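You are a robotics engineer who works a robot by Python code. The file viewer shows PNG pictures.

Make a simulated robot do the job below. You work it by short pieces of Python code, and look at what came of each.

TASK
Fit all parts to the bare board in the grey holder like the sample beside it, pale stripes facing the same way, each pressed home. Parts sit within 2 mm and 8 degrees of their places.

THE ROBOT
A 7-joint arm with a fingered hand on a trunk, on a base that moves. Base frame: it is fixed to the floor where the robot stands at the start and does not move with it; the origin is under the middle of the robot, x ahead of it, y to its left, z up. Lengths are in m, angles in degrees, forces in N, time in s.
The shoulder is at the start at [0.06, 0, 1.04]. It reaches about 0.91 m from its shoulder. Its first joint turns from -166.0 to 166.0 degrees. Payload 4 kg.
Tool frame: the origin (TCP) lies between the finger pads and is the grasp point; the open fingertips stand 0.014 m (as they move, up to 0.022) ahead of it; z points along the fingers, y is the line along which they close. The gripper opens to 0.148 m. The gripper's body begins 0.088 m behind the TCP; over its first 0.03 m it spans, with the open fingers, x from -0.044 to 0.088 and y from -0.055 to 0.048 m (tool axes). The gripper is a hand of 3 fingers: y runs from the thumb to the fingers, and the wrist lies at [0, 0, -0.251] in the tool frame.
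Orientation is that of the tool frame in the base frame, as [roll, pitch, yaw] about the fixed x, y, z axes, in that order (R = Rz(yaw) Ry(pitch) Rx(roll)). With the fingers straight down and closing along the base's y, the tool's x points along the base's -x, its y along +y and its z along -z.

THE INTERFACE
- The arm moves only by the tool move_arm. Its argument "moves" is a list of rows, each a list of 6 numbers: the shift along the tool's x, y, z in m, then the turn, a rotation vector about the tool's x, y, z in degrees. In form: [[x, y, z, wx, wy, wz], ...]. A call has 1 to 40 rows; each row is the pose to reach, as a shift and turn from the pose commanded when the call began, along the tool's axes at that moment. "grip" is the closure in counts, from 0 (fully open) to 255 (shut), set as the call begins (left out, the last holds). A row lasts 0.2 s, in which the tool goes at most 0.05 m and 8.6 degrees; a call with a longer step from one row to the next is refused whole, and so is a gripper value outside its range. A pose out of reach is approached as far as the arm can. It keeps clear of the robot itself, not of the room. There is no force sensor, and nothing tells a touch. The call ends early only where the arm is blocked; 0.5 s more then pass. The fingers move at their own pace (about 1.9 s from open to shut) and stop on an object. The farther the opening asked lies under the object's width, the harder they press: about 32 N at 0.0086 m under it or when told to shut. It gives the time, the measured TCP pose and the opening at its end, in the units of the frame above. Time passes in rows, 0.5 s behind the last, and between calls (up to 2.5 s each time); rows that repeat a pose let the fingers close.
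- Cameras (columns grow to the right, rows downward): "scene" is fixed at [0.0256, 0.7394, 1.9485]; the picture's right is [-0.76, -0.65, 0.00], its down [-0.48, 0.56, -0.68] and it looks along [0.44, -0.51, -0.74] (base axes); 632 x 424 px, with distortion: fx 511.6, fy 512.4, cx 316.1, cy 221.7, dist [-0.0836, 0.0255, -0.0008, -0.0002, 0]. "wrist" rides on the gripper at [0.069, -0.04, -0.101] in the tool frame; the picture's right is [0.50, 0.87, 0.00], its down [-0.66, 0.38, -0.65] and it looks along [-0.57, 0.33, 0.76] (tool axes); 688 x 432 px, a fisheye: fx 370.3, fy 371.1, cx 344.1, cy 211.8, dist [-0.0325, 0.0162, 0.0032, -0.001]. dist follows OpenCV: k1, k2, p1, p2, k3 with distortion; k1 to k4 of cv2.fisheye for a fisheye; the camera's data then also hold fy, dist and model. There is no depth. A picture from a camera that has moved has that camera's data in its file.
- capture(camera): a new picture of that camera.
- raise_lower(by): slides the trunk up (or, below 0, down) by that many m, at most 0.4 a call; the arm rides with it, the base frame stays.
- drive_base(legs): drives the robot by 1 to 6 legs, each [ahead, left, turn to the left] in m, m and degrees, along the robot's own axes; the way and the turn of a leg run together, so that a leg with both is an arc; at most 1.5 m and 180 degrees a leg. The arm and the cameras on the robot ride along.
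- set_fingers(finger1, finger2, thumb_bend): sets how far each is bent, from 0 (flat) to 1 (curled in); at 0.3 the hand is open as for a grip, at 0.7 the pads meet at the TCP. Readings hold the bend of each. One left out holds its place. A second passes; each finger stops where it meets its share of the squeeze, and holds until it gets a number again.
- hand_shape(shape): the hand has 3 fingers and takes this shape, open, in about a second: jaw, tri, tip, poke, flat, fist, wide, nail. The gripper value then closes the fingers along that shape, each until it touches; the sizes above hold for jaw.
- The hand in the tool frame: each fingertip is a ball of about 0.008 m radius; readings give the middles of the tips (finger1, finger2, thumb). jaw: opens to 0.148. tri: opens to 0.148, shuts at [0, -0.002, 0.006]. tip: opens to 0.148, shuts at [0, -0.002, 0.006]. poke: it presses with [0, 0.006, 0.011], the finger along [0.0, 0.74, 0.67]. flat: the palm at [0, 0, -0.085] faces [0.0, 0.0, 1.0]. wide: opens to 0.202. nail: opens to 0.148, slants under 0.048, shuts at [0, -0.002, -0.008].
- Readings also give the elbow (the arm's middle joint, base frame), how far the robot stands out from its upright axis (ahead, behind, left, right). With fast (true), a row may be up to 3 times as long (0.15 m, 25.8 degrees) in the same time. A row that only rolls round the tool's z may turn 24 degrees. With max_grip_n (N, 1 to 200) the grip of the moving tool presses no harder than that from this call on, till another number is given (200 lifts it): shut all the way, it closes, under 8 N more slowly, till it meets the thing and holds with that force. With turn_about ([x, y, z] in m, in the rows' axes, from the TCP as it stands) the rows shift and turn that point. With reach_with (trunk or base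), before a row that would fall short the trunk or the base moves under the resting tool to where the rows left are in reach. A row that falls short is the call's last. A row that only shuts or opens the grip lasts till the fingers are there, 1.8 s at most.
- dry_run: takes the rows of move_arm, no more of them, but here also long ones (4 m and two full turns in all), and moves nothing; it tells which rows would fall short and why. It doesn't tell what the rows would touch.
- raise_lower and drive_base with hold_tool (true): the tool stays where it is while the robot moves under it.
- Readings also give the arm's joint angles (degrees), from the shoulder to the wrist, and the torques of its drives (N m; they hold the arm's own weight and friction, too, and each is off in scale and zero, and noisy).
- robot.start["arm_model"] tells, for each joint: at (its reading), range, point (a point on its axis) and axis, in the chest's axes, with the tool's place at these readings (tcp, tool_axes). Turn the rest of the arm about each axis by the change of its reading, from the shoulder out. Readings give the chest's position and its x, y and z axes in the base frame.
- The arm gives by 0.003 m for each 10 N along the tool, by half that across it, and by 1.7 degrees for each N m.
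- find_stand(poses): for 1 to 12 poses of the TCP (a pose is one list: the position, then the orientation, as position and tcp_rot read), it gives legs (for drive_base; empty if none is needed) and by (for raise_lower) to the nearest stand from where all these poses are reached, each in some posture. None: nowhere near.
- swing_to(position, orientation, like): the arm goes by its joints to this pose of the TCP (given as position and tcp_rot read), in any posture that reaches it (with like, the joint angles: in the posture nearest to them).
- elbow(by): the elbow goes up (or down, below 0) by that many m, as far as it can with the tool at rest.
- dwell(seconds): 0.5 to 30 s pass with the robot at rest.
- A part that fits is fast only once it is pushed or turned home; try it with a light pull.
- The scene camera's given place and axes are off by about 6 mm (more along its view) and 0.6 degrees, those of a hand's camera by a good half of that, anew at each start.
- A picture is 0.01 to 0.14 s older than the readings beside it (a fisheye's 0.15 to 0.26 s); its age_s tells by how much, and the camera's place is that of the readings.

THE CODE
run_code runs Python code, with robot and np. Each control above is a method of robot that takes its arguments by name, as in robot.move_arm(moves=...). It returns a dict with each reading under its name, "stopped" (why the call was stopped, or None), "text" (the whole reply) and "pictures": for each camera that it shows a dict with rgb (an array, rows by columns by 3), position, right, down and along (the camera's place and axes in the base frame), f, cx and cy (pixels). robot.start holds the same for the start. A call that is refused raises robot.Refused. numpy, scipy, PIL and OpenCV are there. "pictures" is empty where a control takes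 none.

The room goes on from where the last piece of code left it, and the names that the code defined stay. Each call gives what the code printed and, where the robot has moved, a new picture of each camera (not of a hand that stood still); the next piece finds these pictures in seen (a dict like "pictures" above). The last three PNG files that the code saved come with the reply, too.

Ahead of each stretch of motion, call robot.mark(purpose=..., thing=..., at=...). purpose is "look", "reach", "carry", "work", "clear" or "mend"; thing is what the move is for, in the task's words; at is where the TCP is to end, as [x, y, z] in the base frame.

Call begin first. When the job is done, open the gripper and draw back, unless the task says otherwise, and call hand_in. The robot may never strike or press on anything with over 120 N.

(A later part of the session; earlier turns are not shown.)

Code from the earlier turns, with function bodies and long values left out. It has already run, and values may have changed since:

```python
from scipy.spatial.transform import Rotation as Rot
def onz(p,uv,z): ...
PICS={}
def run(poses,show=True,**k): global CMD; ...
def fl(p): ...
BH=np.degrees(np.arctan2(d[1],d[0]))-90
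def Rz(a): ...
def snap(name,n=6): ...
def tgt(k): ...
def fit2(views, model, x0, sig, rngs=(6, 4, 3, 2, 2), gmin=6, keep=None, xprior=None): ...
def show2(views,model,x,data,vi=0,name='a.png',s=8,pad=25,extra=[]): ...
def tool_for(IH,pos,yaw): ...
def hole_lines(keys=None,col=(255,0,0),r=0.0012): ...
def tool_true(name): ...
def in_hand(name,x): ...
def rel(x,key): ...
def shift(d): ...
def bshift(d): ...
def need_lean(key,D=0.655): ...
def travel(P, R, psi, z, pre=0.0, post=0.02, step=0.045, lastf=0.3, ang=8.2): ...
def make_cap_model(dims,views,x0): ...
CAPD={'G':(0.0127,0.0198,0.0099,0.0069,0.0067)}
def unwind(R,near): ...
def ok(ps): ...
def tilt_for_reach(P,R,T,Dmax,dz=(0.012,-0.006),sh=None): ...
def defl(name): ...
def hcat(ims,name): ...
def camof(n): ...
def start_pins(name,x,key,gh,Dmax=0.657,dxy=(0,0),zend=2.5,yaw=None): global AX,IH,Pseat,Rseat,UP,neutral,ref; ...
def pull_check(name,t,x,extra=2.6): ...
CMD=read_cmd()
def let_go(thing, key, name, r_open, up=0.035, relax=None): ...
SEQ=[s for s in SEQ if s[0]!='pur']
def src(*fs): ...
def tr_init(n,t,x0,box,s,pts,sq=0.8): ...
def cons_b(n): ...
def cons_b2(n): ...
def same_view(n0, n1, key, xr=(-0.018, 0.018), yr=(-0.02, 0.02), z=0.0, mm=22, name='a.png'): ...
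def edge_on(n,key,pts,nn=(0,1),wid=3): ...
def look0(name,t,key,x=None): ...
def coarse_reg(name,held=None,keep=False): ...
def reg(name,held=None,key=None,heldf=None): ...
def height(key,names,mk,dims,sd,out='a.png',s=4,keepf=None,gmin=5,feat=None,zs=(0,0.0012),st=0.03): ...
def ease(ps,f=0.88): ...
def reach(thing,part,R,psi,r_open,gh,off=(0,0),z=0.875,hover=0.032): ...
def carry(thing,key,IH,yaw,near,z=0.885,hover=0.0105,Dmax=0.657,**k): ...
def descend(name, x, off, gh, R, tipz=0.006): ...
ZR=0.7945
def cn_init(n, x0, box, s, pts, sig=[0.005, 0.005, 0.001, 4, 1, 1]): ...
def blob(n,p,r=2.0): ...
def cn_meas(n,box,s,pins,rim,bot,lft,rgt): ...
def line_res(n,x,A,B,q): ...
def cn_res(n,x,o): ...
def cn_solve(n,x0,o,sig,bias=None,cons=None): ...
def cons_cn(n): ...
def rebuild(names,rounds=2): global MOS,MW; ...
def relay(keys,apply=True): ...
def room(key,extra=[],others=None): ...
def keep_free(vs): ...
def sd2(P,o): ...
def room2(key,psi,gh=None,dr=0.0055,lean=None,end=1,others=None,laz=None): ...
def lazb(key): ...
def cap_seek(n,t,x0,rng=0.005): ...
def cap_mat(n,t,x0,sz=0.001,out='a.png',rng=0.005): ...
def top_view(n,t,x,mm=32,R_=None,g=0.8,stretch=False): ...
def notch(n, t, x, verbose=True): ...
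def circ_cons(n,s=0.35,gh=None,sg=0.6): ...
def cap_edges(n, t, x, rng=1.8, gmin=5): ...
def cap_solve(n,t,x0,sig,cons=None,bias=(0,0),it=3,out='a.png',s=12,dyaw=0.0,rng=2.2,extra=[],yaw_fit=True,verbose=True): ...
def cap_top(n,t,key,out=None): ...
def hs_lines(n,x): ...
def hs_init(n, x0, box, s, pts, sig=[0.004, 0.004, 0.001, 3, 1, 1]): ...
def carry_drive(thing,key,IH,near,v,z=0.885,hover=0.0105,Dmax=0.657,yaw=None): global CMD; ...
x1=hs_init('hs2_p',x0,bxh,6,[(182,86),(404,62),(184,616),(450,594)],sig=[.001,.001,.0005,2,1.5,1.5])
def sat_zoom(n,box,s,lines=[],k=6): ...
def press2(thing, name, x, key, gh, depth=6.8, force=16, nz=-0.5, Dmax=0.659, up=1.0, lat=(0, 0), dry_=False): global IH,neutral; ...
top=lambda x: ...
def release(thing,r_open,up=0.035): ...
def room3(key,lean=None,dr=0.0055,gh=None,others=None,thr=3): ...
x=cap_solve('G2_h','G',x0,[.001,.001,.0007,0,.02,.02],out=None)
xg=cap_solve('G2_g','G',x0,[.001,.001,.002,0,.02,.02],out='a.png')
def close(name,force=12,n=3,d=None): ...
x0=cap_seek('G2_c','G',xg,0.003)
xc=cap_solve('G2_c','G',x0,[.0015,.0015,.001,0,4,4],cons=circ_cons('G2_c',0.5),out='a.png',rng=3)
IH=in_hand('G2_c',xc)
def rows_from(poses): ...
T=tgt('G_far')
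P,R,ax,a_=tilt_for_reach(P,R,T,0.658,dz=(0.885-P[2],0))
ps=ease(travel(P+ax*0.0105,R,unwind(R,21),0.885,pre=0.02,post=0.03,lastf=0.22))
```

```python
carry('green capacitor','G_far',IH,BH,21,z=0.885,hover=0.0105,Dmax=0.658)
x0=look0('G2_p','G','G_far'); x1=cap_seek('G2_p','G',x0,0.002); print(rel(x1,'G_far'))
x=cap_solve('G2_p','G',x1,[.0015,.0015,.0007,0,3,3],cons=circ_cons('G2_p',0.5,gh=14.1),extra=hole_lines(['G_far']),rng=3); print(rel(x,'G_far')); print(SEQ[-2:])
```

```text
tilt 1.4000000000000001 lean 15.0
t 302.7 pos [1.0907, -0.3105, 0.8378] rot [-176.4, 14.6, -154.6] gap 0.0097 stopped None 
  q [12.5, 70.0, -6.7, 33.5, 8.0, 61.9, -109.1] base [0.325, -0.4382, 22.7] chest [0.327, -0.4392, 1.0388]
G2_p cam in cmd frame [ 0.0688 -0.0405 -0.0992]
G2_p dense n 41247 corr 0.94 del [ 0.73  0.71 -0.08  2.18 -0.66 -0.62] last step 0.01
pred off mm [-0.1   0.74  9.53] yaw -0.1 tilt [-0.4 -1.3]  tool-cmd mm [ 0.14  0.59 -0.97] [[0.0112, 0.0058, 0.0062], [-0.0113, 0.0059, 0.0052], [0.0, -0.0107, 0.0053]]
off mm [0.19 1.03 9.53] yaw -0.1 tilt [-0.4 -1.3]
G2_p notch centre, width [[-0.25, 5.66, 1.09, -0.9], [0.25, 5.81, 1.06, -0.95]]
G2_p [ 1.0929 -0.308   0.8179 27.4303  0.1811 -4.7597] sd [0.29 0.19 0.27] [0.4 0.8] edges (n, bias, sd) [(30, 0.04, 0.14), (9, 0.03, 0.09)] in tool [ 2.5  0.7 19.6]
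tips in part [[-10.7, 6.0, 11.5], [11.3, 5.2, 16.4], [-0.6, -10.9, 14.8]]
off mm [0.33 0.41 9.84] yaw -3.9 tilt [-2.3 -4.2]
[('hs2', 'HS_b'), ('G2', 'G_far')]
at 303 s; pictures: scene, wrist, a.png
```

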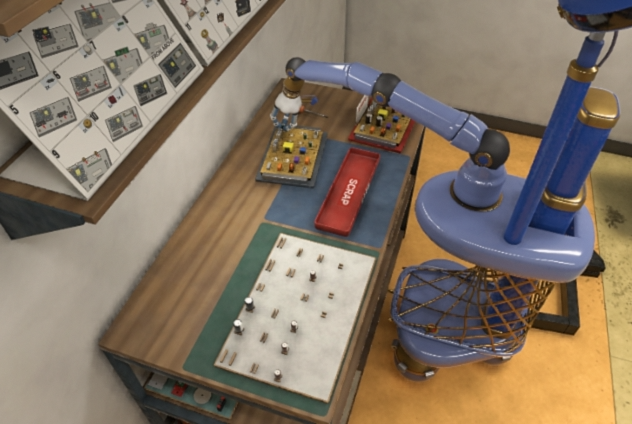

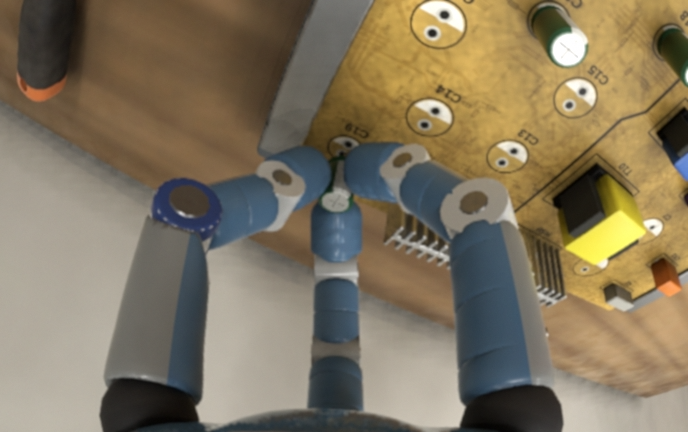

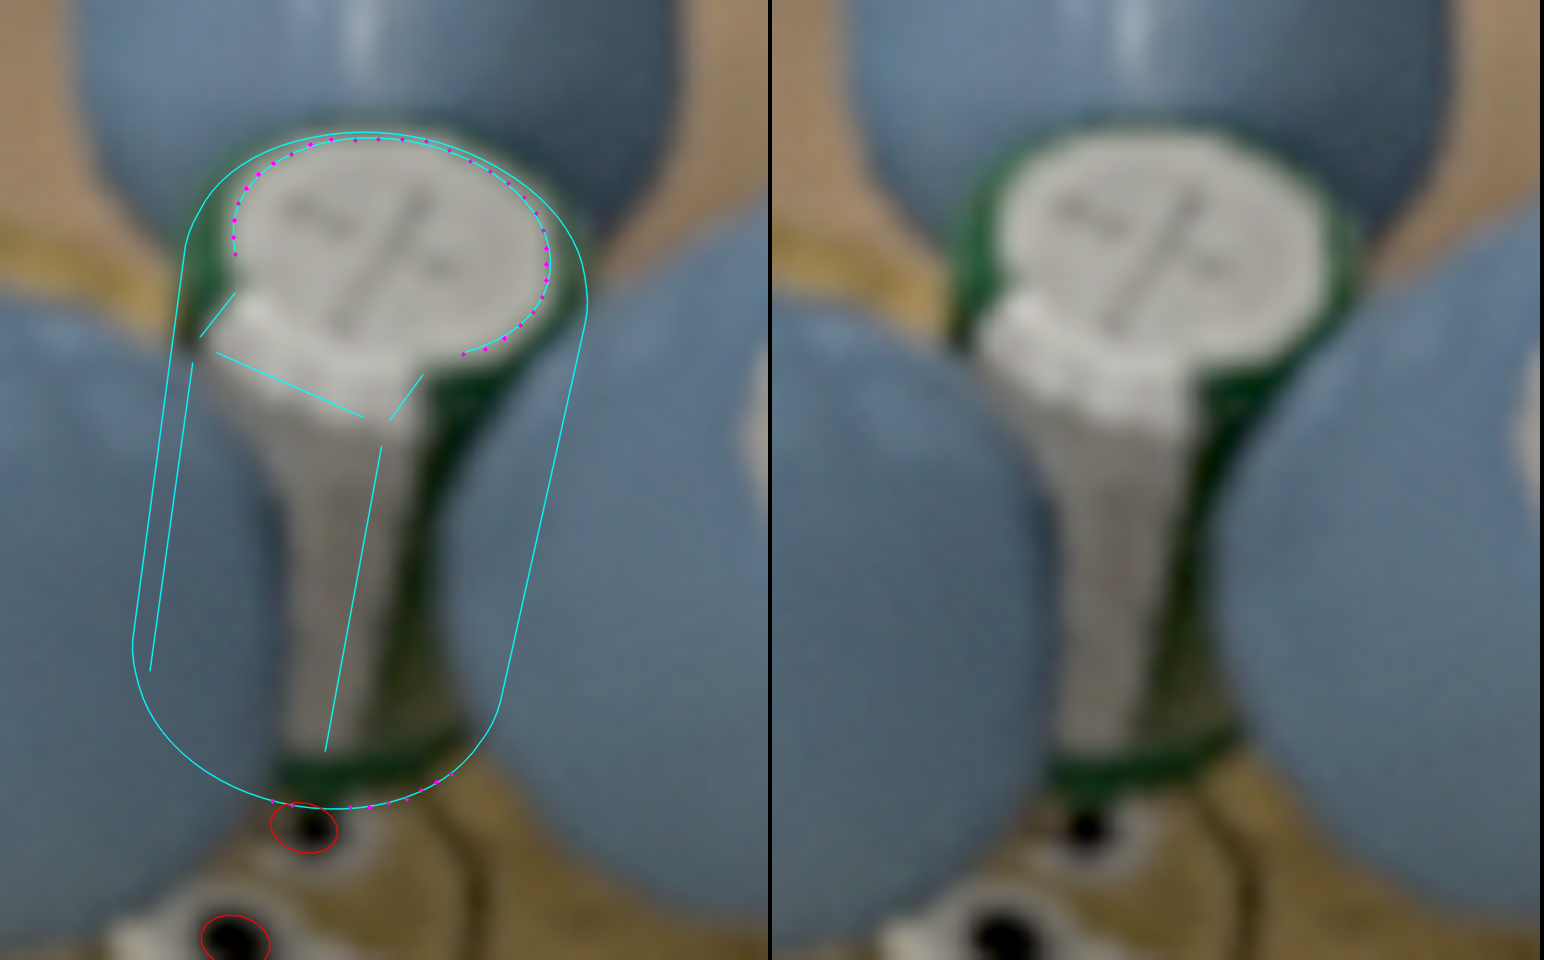

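```python
start_pins('G2_p',x,'G_far',0.014,Dmax=0.6585,zend=2.5)
x0=look0('G2_p2','G','G_far'); defl('G2_p2')
x=cap_solve('G2_p2','G',cap_seek('G2_p2','G',x0,0.0009),[.001,.001,.0007,0,2,2],cons=circ_cons('G2_p2',0.5,gh=14.1),extra=hole_lines(['G_far'])); print(rel(x,'G_far'))
```

```text
part tilt for reach 3.7 hand lean 14.0
t 304.2 pos [1.0916, -0.3091, 0.8329] rot [-176.9, 13.9, -150.8] gap 0.0099 stopped None 
  q [13.5, 72.4, -5.4, 29.3, 7.9, 64.5, -113.3] base [0.325, -0.4382, 22.7] chest [0.3265, -0.4393, 1.0389]
G2_p2 cam in cmd frame [ 0.0689 -0.04   -0.1028]
G2_p2 dense n 37524 corr 0.94 del [ 0.36  0.18  1.05  0.35 -1.89 -0.11] last step 0.01
pred off mm [0.28 0.37 5.26] yaw 0.1 tilt [-1.6 -3.7]  tool-cmd mm [0.23 1.06 1.79] [[0.0098, 0.0063, 0.0052], [-0.0113, 0.0059, 0.0052], [0.0, -0.0107, 0.0053]]
defl [0.1  0.47 2.75] F [ 0.9  0.  -6. ]
G2_p2 TCP over board 24.8 tip centres [17.1 22.2 20.3]
G2_p2 notch centre, width [[-0.5, 5.62, 1.03, -1.11], [0.0, 5.77, 1.07, -1.26]]
G2_p2 [ 1.0932 -0.3084  0.8137 30.3761 -0.8756 -4.3779] sd [0.26 0.2  0.27] [0.4 0.7] edges (n, bias, sd) [(30, 0.06, 0.14), (12, 0.07, 0.21)] in tool [ 2.3  0.2 19.2]
tips in part [[-9.6, 6.5, 12.4], [11.1, 5.4, 16.2], [-0.6, -10.8, 14.1]]
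off mm [ 0.28 -0.1   5.7 ] yaw -0.9 tilt [-3.  -3.3]
at 304 s; pictures: scene, wrist, a.png
```

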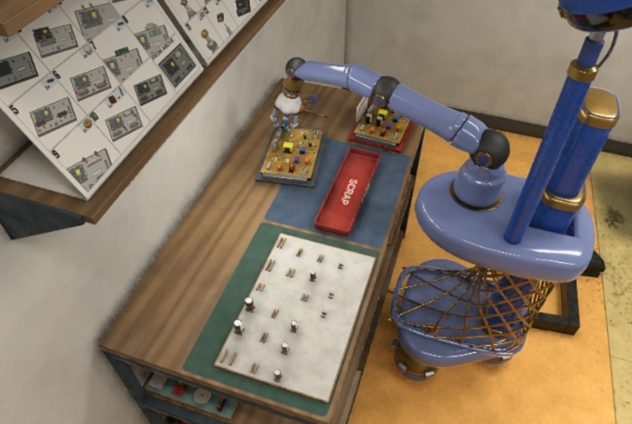

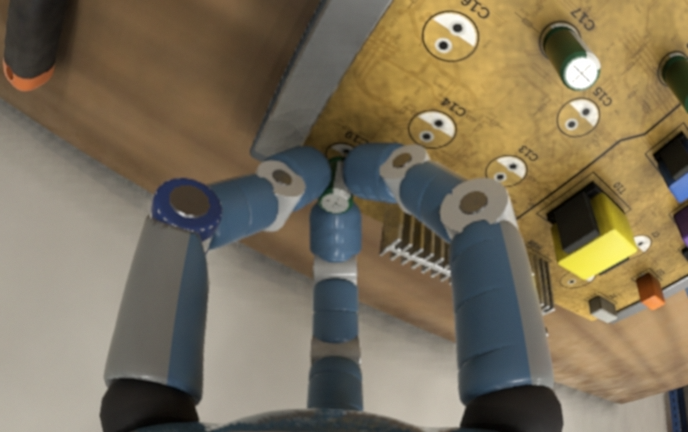

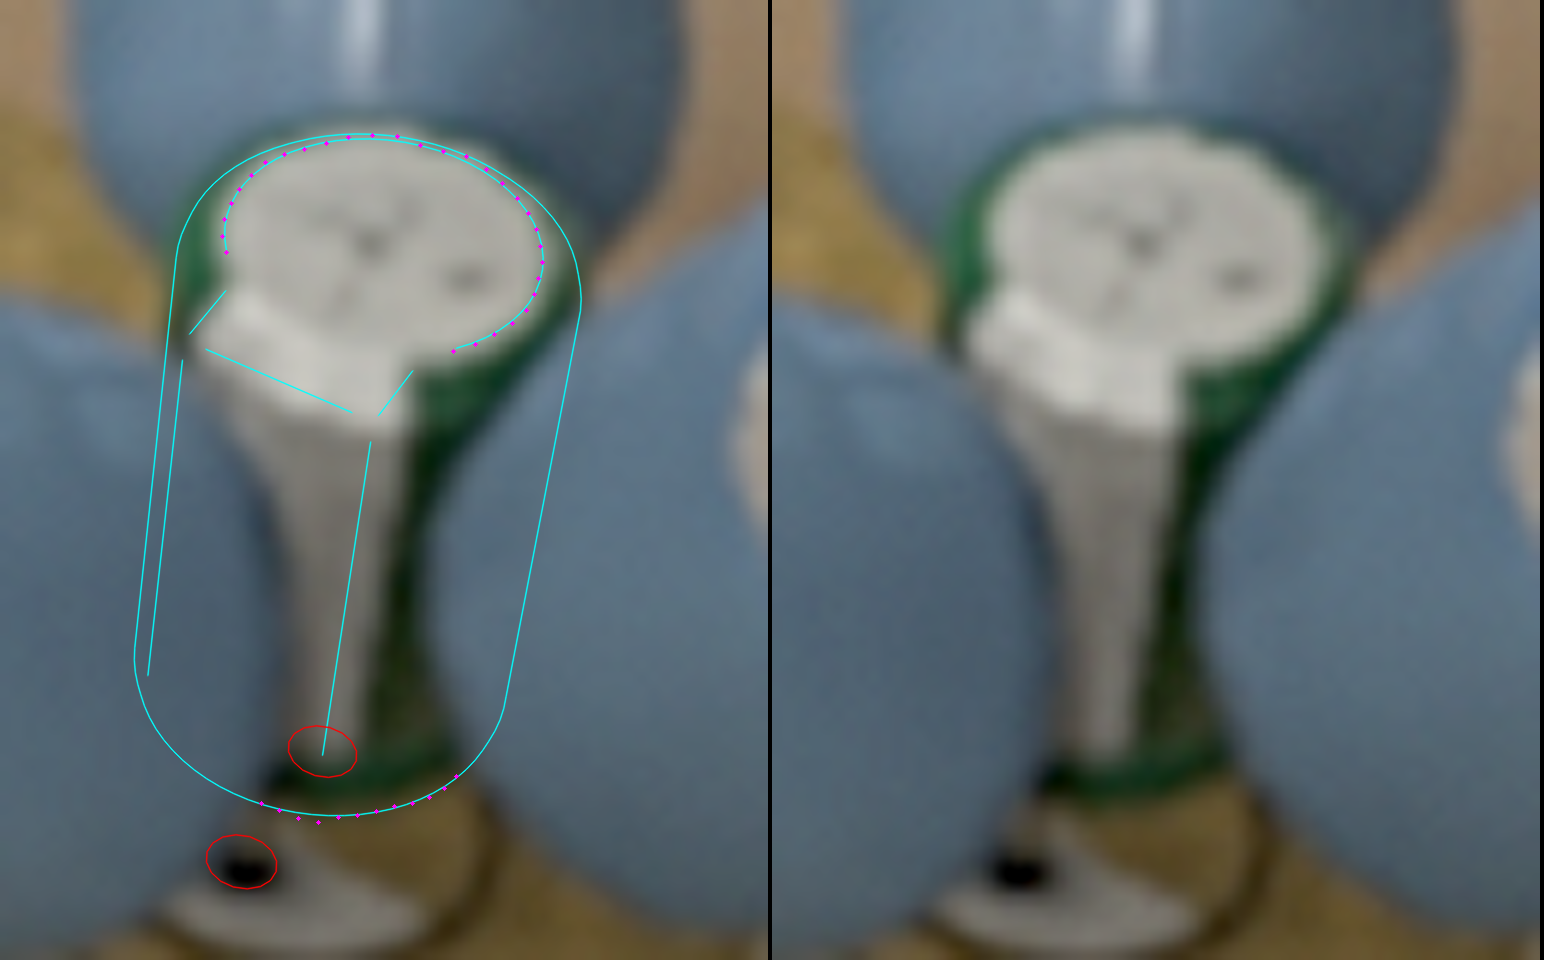

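```python
IH=in_hand('G2_p2',x)
ps=[shift([0,0,0.002]),shift([-0.0002,0.0001,0.0031]),shift([-0.00055,0.0003,0.0032]),shift([-0.00055,0.0003,0.0015]),shift([-0.0004,0.0002,-0.0005]),shift([-0.0003,0.0001,-0.001])]; ok(ps); run(ps)
x0=look0('G2_p3','G','G_far'); defl('G2_p3')
x=cap_solve('G2_p3','G',cap_seek('G2_p3','G',x0,0.0009),[.001,.001,.0007,0,2,2],cons=circ_cons('G2_p3',0.5,gh=14.1),extra=hole_lines(['G_far'])); print(rel(x,'G_far'))
```

```text
t 305.4 pos [1.0895, -0.3098, 0.8334] rot [-176.9, 13.8, -150.8] gap 0.0099 stopped None 
  q [13.5, 72.0, -5.3, 30.3, 7.9, 64.0, -113.3] base [0.325, -0.4382, 22.7] chest [0.3266, -0.4392, 1.0389]
G2_p3 cam in cmd frame [ 0.0681 -0.04   -0.1031]
G2_p3 dense n 37248 corr 0.94 del [ 1.04 -0.15  0.23 -0.38 -1.15 -0.13] last step 0.00
pred off mm [-0.33  0.18  5.36] yaw -0.9 tilt [-3.1 -3.3]  tool-cmd mm [-0.09  1.25  2.44] [[0.0106, 0.0051, 0.0054], [-0.0113, 0.0059, 0.0052], [0.0, -0.0107, 0.0053]]
defl [-0.22  0.66  3.4 ] F [-0.3  0.6 -5.3]
G2_p3 TCP over board 24.5 tip centres [16.5 21.9 19.9]
G2_p3 notch centre, width [[-0.25, 5.66, 1.11, -1.14], [0.25, 5.81, 1.14, -1.24]]
G2_p3 [ 1.0929 -0.3087  0.8136 29.9817 -0.8362 -5.9149] sd [0.26 0.21 0.28] [0.4 0.8] edges (n, bias, sd) [(30, 0.12, 0.14), (11, 0.02, 0.16)] in tool [ 2.  -0.2 19. ]
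tips in part [[-10.5, 5.5, 12.1], [11.1, 5.7, 15.8], [-0.5, -10.6, 13.8]]
off mm [-0.04 -0.19  5.62] yaw -1.3 tilt [-3.8 -4.6]
at 305 s; pictures: scene, wrist, a.png
```

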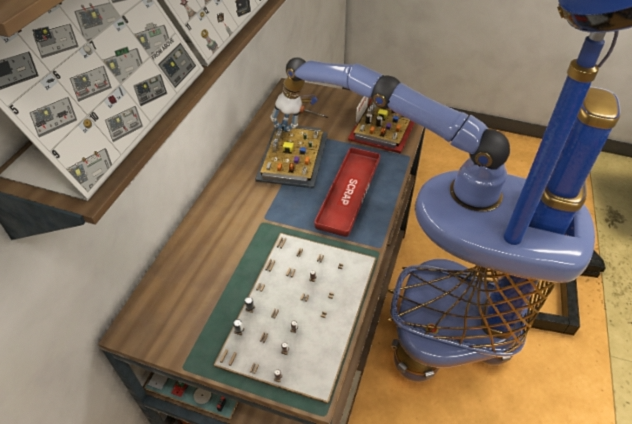

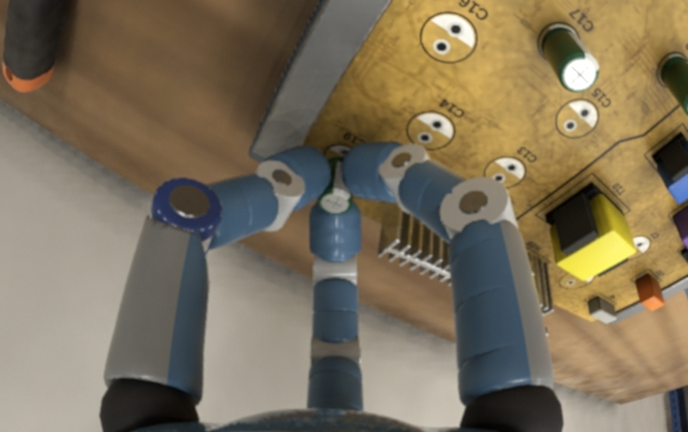

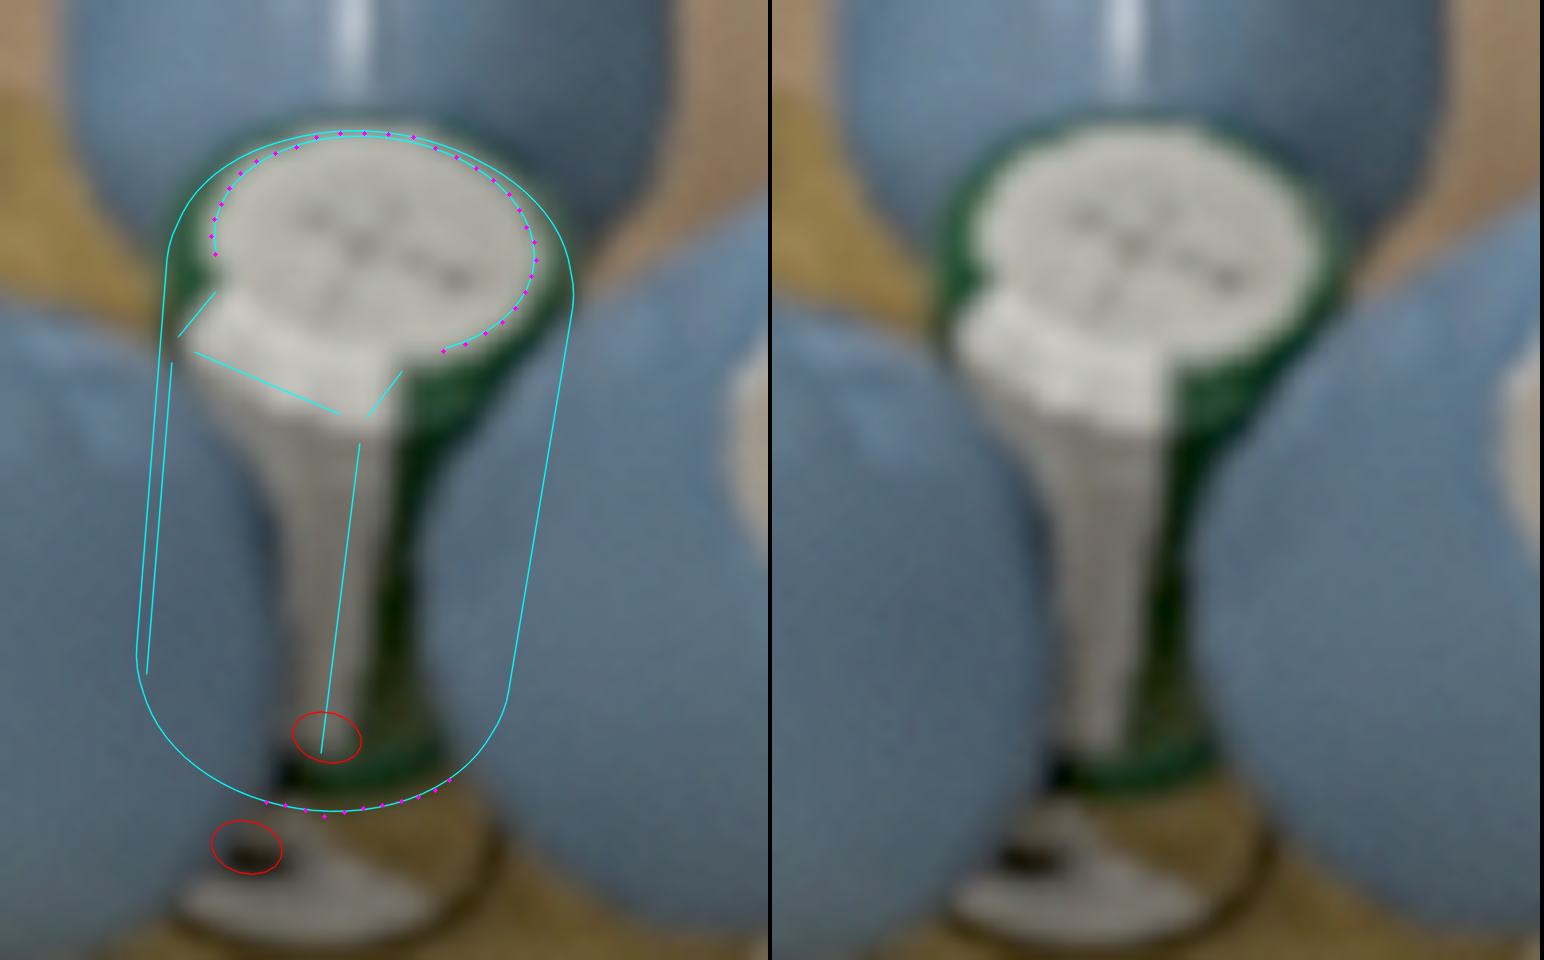

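```python
IH=in_hand('G2_p3',x)
ps=[shift([0.0005,-0.0004,-0.0005]),shift([0.0008,-0.0006,-0.0014]),shift([0.0008,-0.0006,-0.002])]; ok(ps); run(ps)
x0=look0('G2_p4','G','G_far'); defl('G2_p4')
x=cap_solve('G2_p4','G',cap_seek('G2_p4','G',x0,0.0009),[.001,.001,.0007,0,2,2],cons=circ_cons('G2_p4',0.5,gh=13.9),extra=hole_lines(['G_far'])); print(rel(x,'G_far'))
```

```text
t 306.3 pos [1.0924, -0.3095, 0.8323] rot [-176.9, 13.8, -150.8] gap 0.01 stopped None 
  q [13.6, 73.1, -5.3, 28.1, 7.9, 65.0, -113.2] base [0.325, -0.4382, 22.7] chest [0.3261, -0.4383, 1.0383]
G2_p4 cam in cmd frame [ 0.0688 -0.0397 -0.1037]
G2_p4 dense n 36115 corr 0.94 del [-0.17 -0.16  0.41 -0.64 -2.79  0.14] last step 0.00
pred off mm [ 0.65 -1.33  4.19] yaw -1.3 tilt [-3.8 -4.7]  tool-cmd mm [-0.21  0.7   3.01] [[0.0106, 0.0051, 0.0056], [-0.0113, 0.0059, 0.0052], [0.0, -0.0107, 0.0053]]
defl [-0.35  0.1   3.97] F [ 2.6 -0.2 -8.6]
G2_p4 TCP over board 23.1 tip centres [14.8 20.4 18.5]
G2_p4 notch centre, width [[-0.25, 5.66, 1.19, -0.87], [0.5, 5.85, 1.22, -0.98]]
G2_p4 [ 1.0932 -0.3089  0.8124 29.6389  0.4146 -1.4353] sd [0.37 0.21 0.28] [0.4 1.1] edges (n, bias, sd) [(30, 0.1, 0.16), (9, 0.02, 0.5)] in tool [ 2.5  0.5 18.7]
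tips in part [[-10.6, 5.3, 10.8], [10.7, 5.9, 15.9], [-0.6, -10.6, 14.1]]
off mm [ 0.09 -0.56  4.35] yaw -1.6 tilt [-0.4 -1.4]
at 306 s; pictures: scene, wrist, a.png
```

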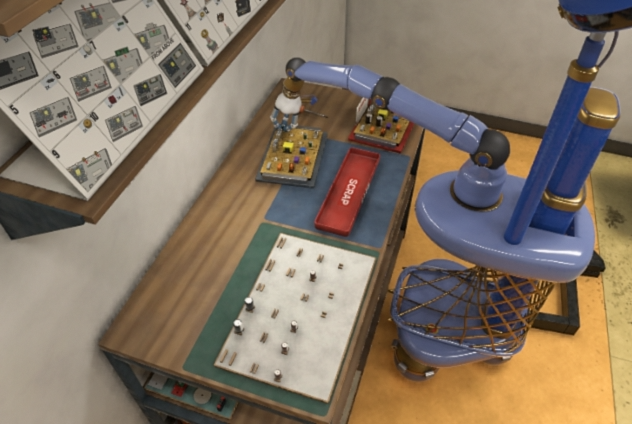

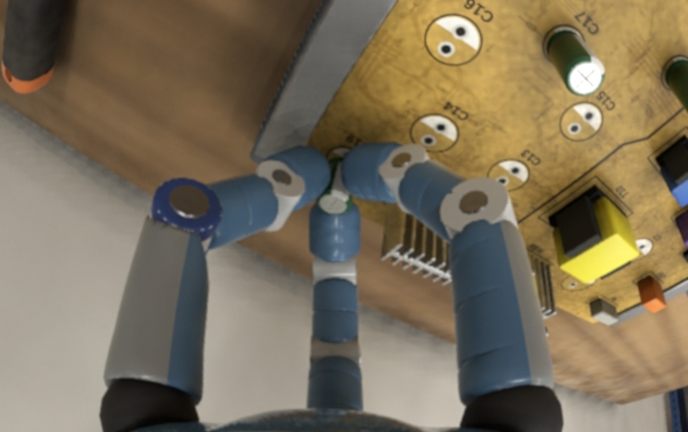

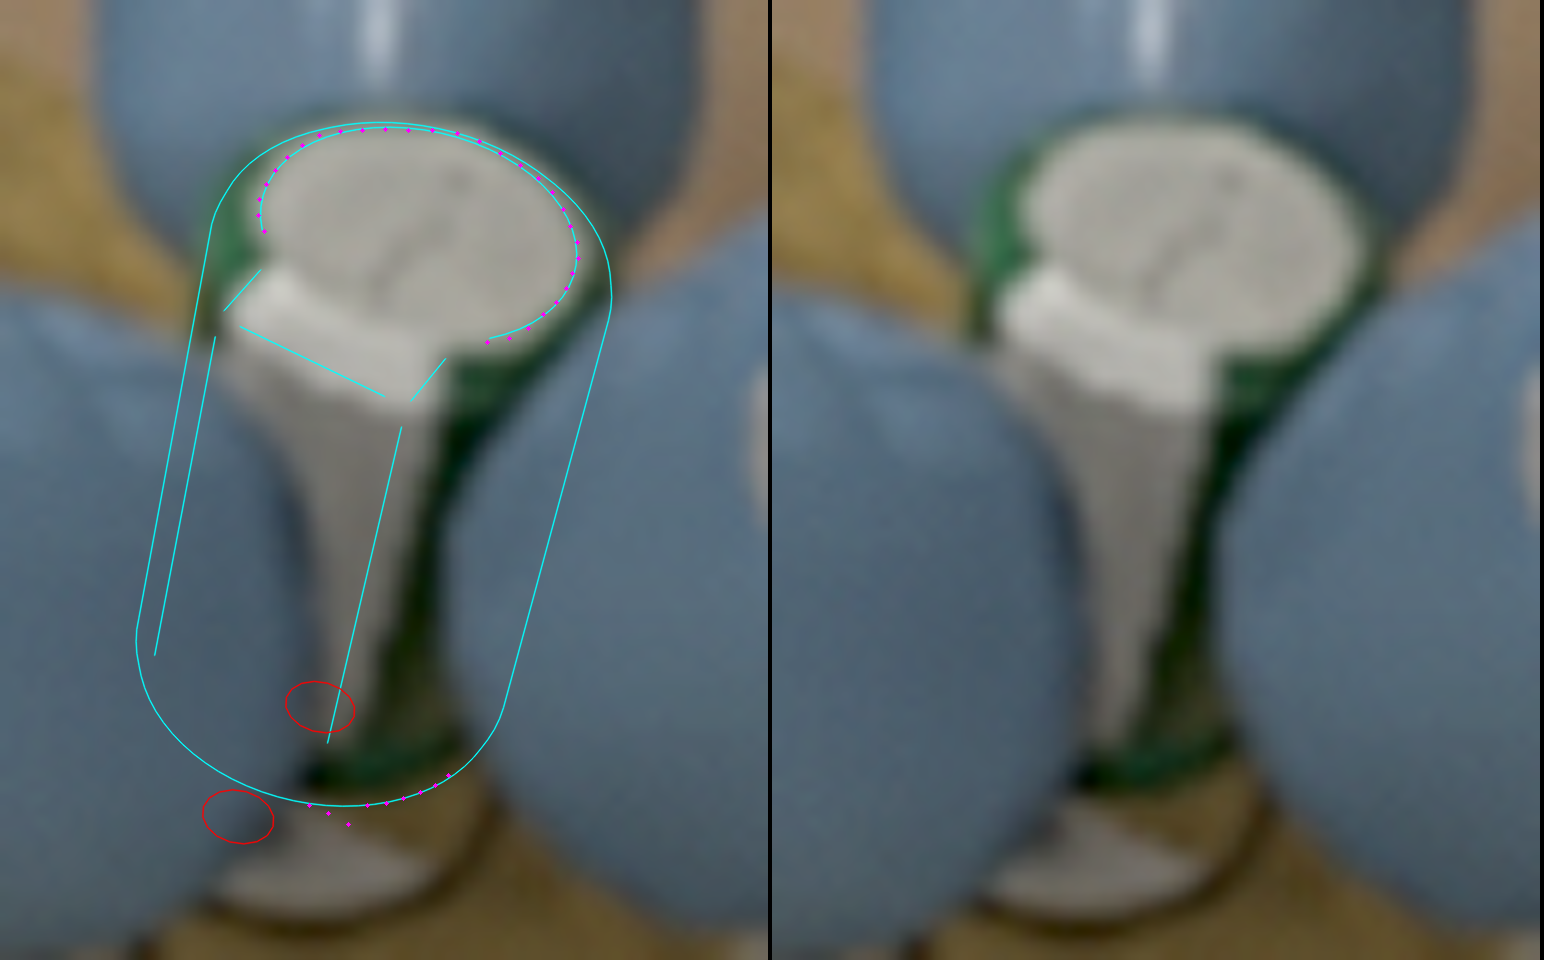

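```python
IH=in_hand('G2_p4',x)
robot.mark(purpose='work',thing='green capacitor',at=fl(tool_true('G2_p4')[0]-[0,0,0.00435]))
ps=[shift([-0.0001*min(1,2*f),0.00035*min(1,2*f),-0.0082*f]) for f in(0.25,0.55,0.8,0.95,1,1.01)]; ok(ps); run(ps,grip=255,max_grip_n=15)
x0=look0('G2_p5','G','G_far'); defl('G2_p5')
x=cap_solve('G2_p5','G',cap_seek('G2_p5','G',np.r_[tgt('G_far'),BH,0,0],0.0015),[.001,.001,.002,0,2,2],cons=circ_cons('G2_p5',0.5),extra=hole_lines(['G_far'])); print(rel(x,'G_far'))
```

```text
t 307.6 pos [1.0913, -0.3103, 0.8257] rot [-176.8, 14.0, -150.8] gap 0.011 stopped None 
  q [13.6, 73.3, -5.3, 28.7, 7.8, 64.1, -113.3] base [0.325, -0.4382, 22.7] chest [0.3256, -0.4384, 1.0383]
G2_p5 cam in cmd frame [ 0.0696 -0.04   -0.1068]
G2_p5 dense n 33103 corr 0.94 del [-0.89  0.7   1.3   0.04 -0.98  1.42] last step 0.00
pred off mm [ 0.17 -0.5  -0.72] yaw -1.6 tilt [-0.5 -1.6]  tool-cmd mm [-0.08  0.43  6.21] [[0.0097, 0.0054, 0.0043], [-0.0113, 0.0059, 0.0052], [-0.0002, -0.0105, 0.0043]]
defl [-0.22 -0.16  7.18] F [  2.8  -0.  -14.1]
G2_p5 TCP over board 18.0 tip centres [11.2 15.4 14.4]
G2_p5 notch centre, width [[-0.25, 5.73, 1.07, -1.25], [0.25, 5.89, 1.2, -1.36]]
G2_p5 [ 1.0933 -0.3085  0.8082 29.535  -0.0231 -1.8755] sd [0.31 0.21 0.28] [0.4 0.9] edges (n, bias, sd) [(30, 0.07, 0.12), (9, 0.09, 0.1)] in tool [ 2.1  0.8 17.8]
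tips in part [[-10.2, 5.3, 11.3], [10.5, 5.5, 15.0], [-0.8, -10.7, 14.1]]
off mm [ 0.37 -0.21  0.21] yaw -1.8 tilt [-1.  -1.6]
at 308 s; pictures: scene, wrist, a.png
```

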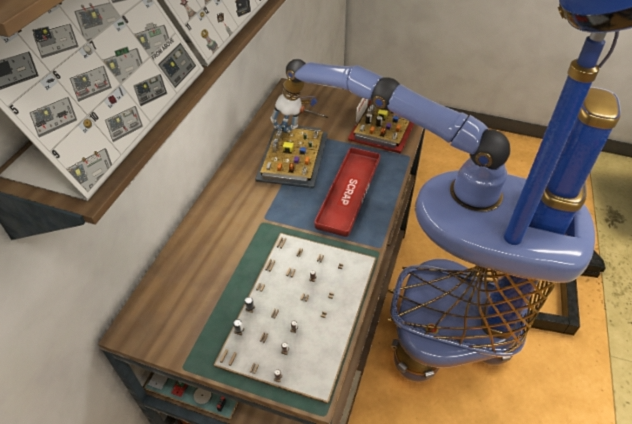

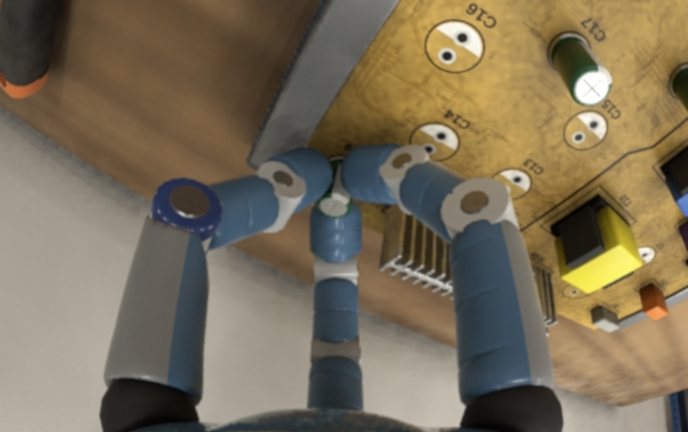

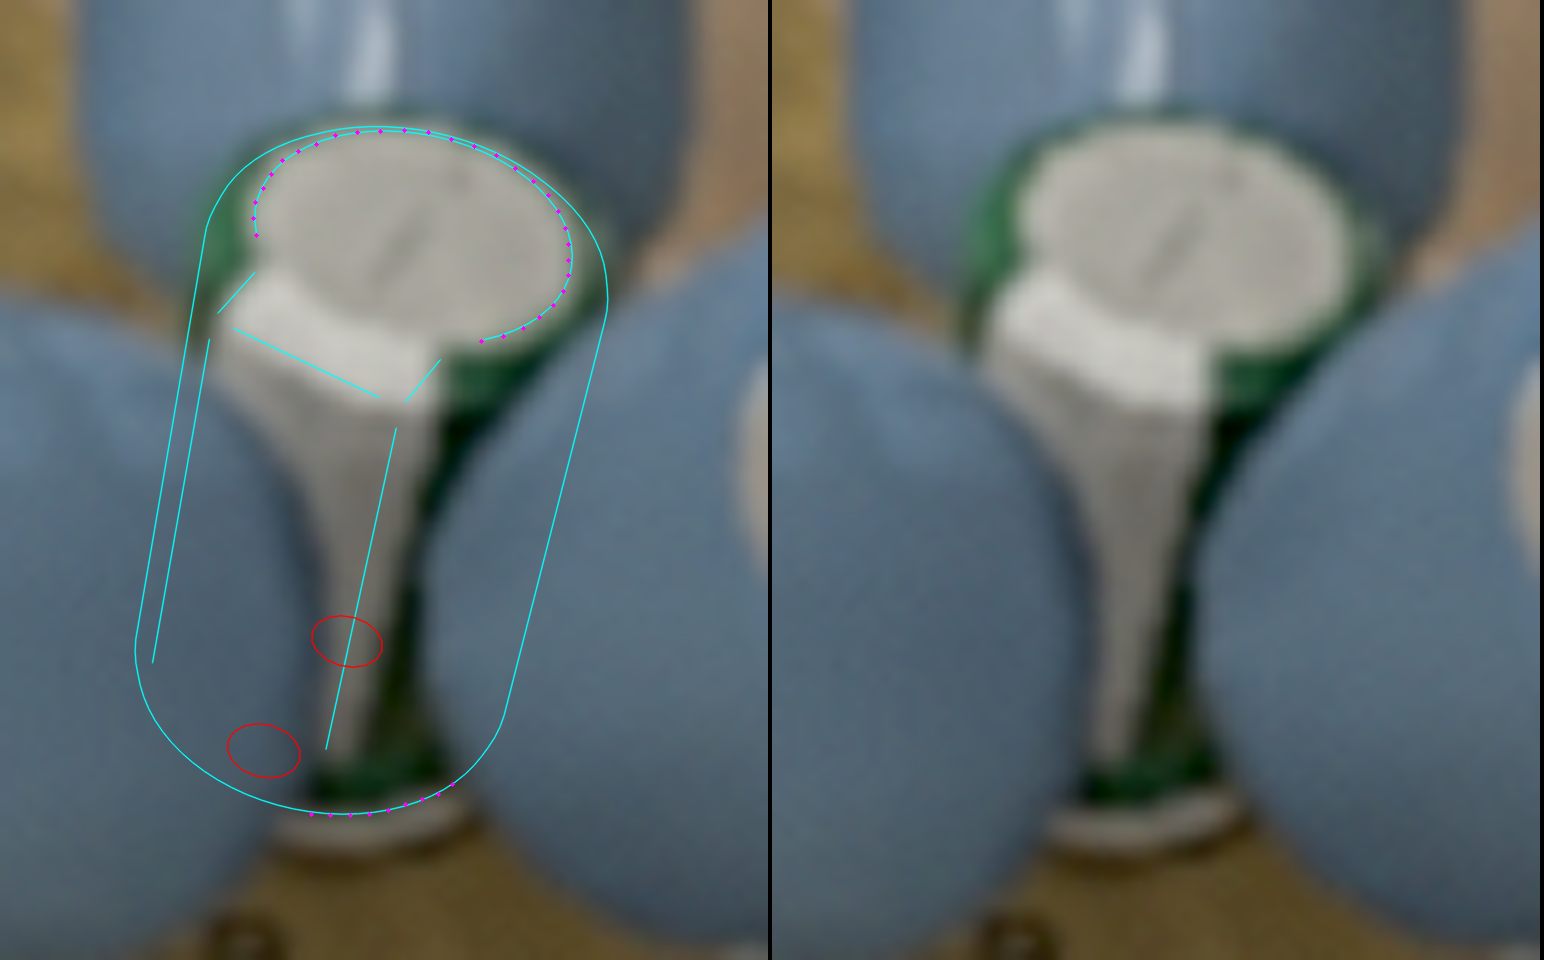

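```python
ps=[shift([0,0,-0.0016]),shift([0,0,-0.0025]),shift([0,0,-0.00255])]; ok(ps); run(ps)
snap('G2_p6'); reg('G2_p6',('G',x),'G_far'); defl('G2_p6')
cap_top('G2_p5','G','G_far'); x=cap_top('G2_p6','G','G_far',out='a.png')
```

```text
t 308.2 pos [1.0912, -0.3104, 0.8253] rot [-176.7, 14.1, -150.7] gap 0.0111 stopped None 
  q [13.6, 73.0, -5.2, 29.4, 7.8, 63.6, -113.4] base [0.325, -0.4382, 22.7] chest [0.3258, -0.4387, 1.0388]
G2_p6 cam in cmd frame [ 0.0694 -0.0401 -0.1089]
G2_p6 dense n 32863 corr 0.94 del [-1.03  0.74  1.58  0.27 -1.39  1.55] last step 0.00
defl [-0.12 -0.27  9.27] F [ -0.1   0.6 -16.3]
G2_p6 TCP over board 17.5 tip centres [10.7 14.9 14. ]
G2_p5 foot [ 0.54 -0.15] top [0.09 0.21]
G2_p6 foot [ 0.57 -0.16] top [0.19 0.06]
at 308 s; pictures: scene, wrist, a.png
```

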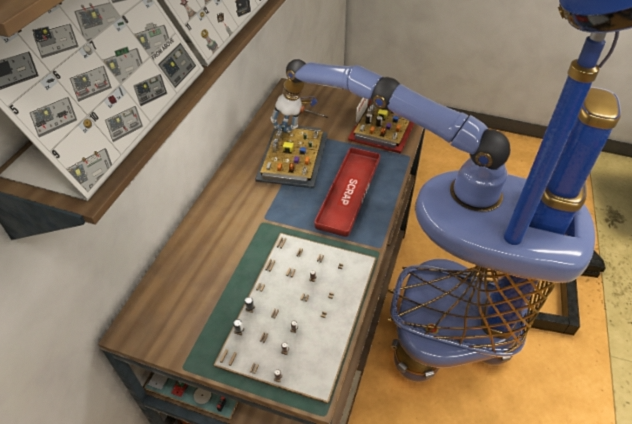

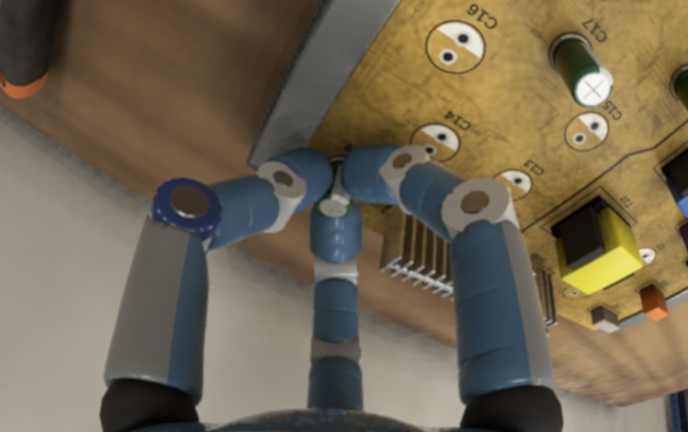

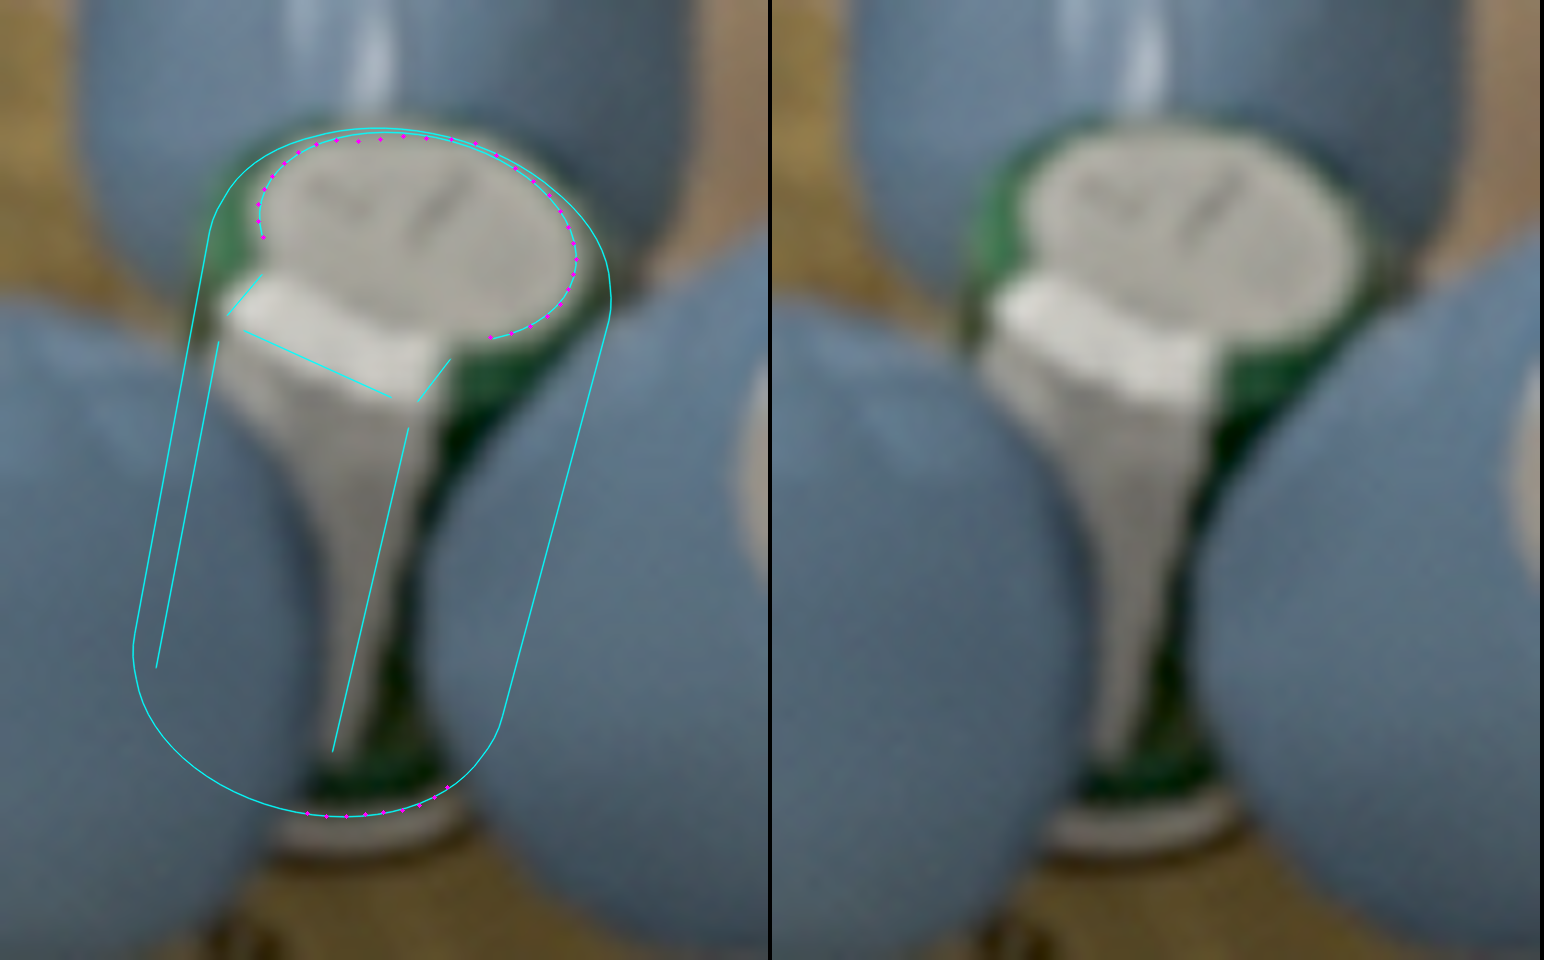

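```python
rose,n=pull_check('G2_p6','G',x,extra=2.4)
cap_top(n,'G','G_far')
```

```text
G2_p6u cam in cmd frame [ 0.0691 -0.0398 -0.0988]
G2_p6u dense n 33671 corr 0.94 del [ 0.21 -0.38  0.27 -1.67 -2.35 -1.41] last step 0.00
rose 1.22
defl [-0.02 -0.1  -1.18] F [ 1.  -0.2 -0.5]
G2_p6u TCP over board 18.8 tip centres [11.6 16.1 14.7]
G2_p6u foot [ 0.42 -0.06] top [0.09 0.22]
at 309 s; pictures: scene, wrist
```

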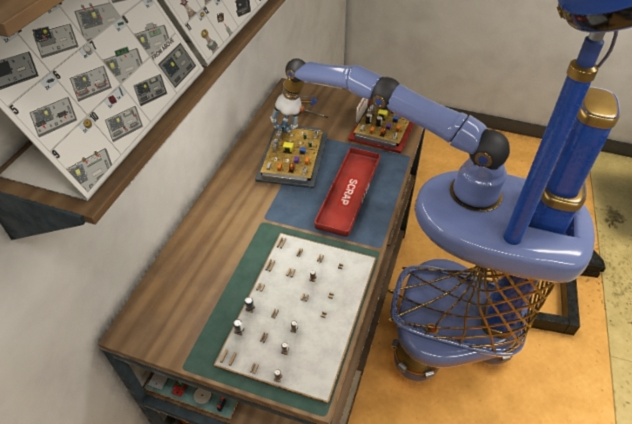

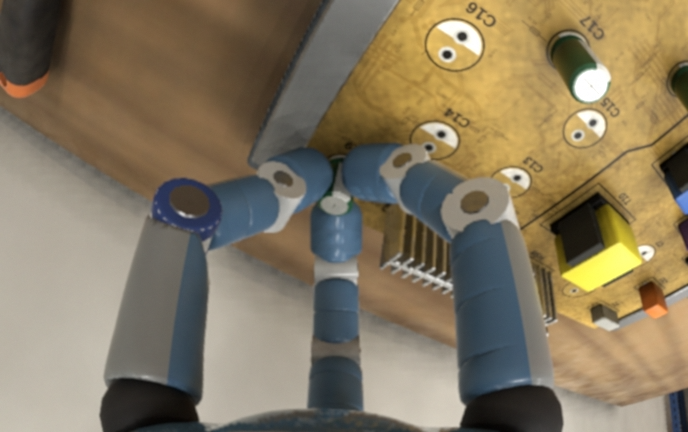

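```python
m_=let_go('green capacitor','G_far','G2_p6',0.0175,up=0.033,relax=n)
x=cap_top(m_,'G','G_far',out='b.png'); notch(m_,'G',x)
for gh in(0.0195,0.0215): room3('B_a',gh=gh,lean=2)
room3('B_a',gh=0.0205,lean=5); print(need_lean('B_a',0.658))
# the brown capacitor B1, seen in the last two pictures over the mat
ims=[]
for n_,p in(('G2_h',(522,76)),('G2_g',(545,138))):
    X=onz(camof(n_),p,ZR+0.0246)[0]; x0=cap_seek(n_,'B',np.r_[X[:2],ZR,202,0,0],0.003); vs=[(PICS[n_],camof(n_),None,None)]; x0=np.r_[x0,CAPD['B']]; m=make_cap_model(None,vs,x0)
    xx,sd,data,e=fit2(vs,m,x0,[.002,.002,.0001,3,.05,.05,.0005,.001,.0005,.0005,.0005],rngs=(2.5,2,1.5),keep=keep_free(vs)); print(n_,xx[:6],(xx[6:]*1e3).round(2),e); ims.append(show2(vs,m,xx,data,name=None,s=8,pad=8))
hcat(ims,'a.png')
```

```text
t 311.3 pos [1.0916, -0.3087, 0.86] rot [-176.5, 14.3, -150.7] gap 0.0183 stopped None 
  q [13.5, 70.1, -5.2, 29.2, 7.4, 66.2, -113.0] base [0.325, -0.4382, 22.7] chest [0.3278, -0.4399, 1.0377]
G2_r cam in cmd frame [ 0.0676 -0.0389 -0.1002]
G2_r dense n 47832 corr 0.94 del [ 0.75 -1.89  0.72  1.89 -0.06 -0.33] last step 0.00
G2_r foot [0.29 0.09] top [0.1  0.12]
G2_r notch centre, width [[-1.75, 5.34, 0.75, -1.0], [-1.25, 5.56, 0.86, -1.13]]
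B_a -235:4.2 -230:6.5 -225:7.0 -220:7.4 -215:7.0 -210:4.1
B_a -235:4.6 -230:6.7 -225:8.1 -220:8.4 -215:7.4 -210:4.6 -90:3.6 30:3.6
B_a -240:3.2 -235:5.1 -230:7.2 -225:8.3 -220:8.6 -215:8.0 -210:5.4
(np.float64(1.788634380065044), np.float64(12.124415994483794))
G2_h [  0.5884   0.1079   0.7945 200.5147  -0.0036  -0.0068] [15.65 24.36 11.87  6.92  8.14] 0.09555374186358893
G2_g [  0.5873   0.1078   0.7945 200.5309  -0.0124  -0.0191] [15.72 24.4  11.92  6.97  8.3 ] 0.14140354564998048
at 311 s; pictures: scene, wrist, b.png, a.png
```

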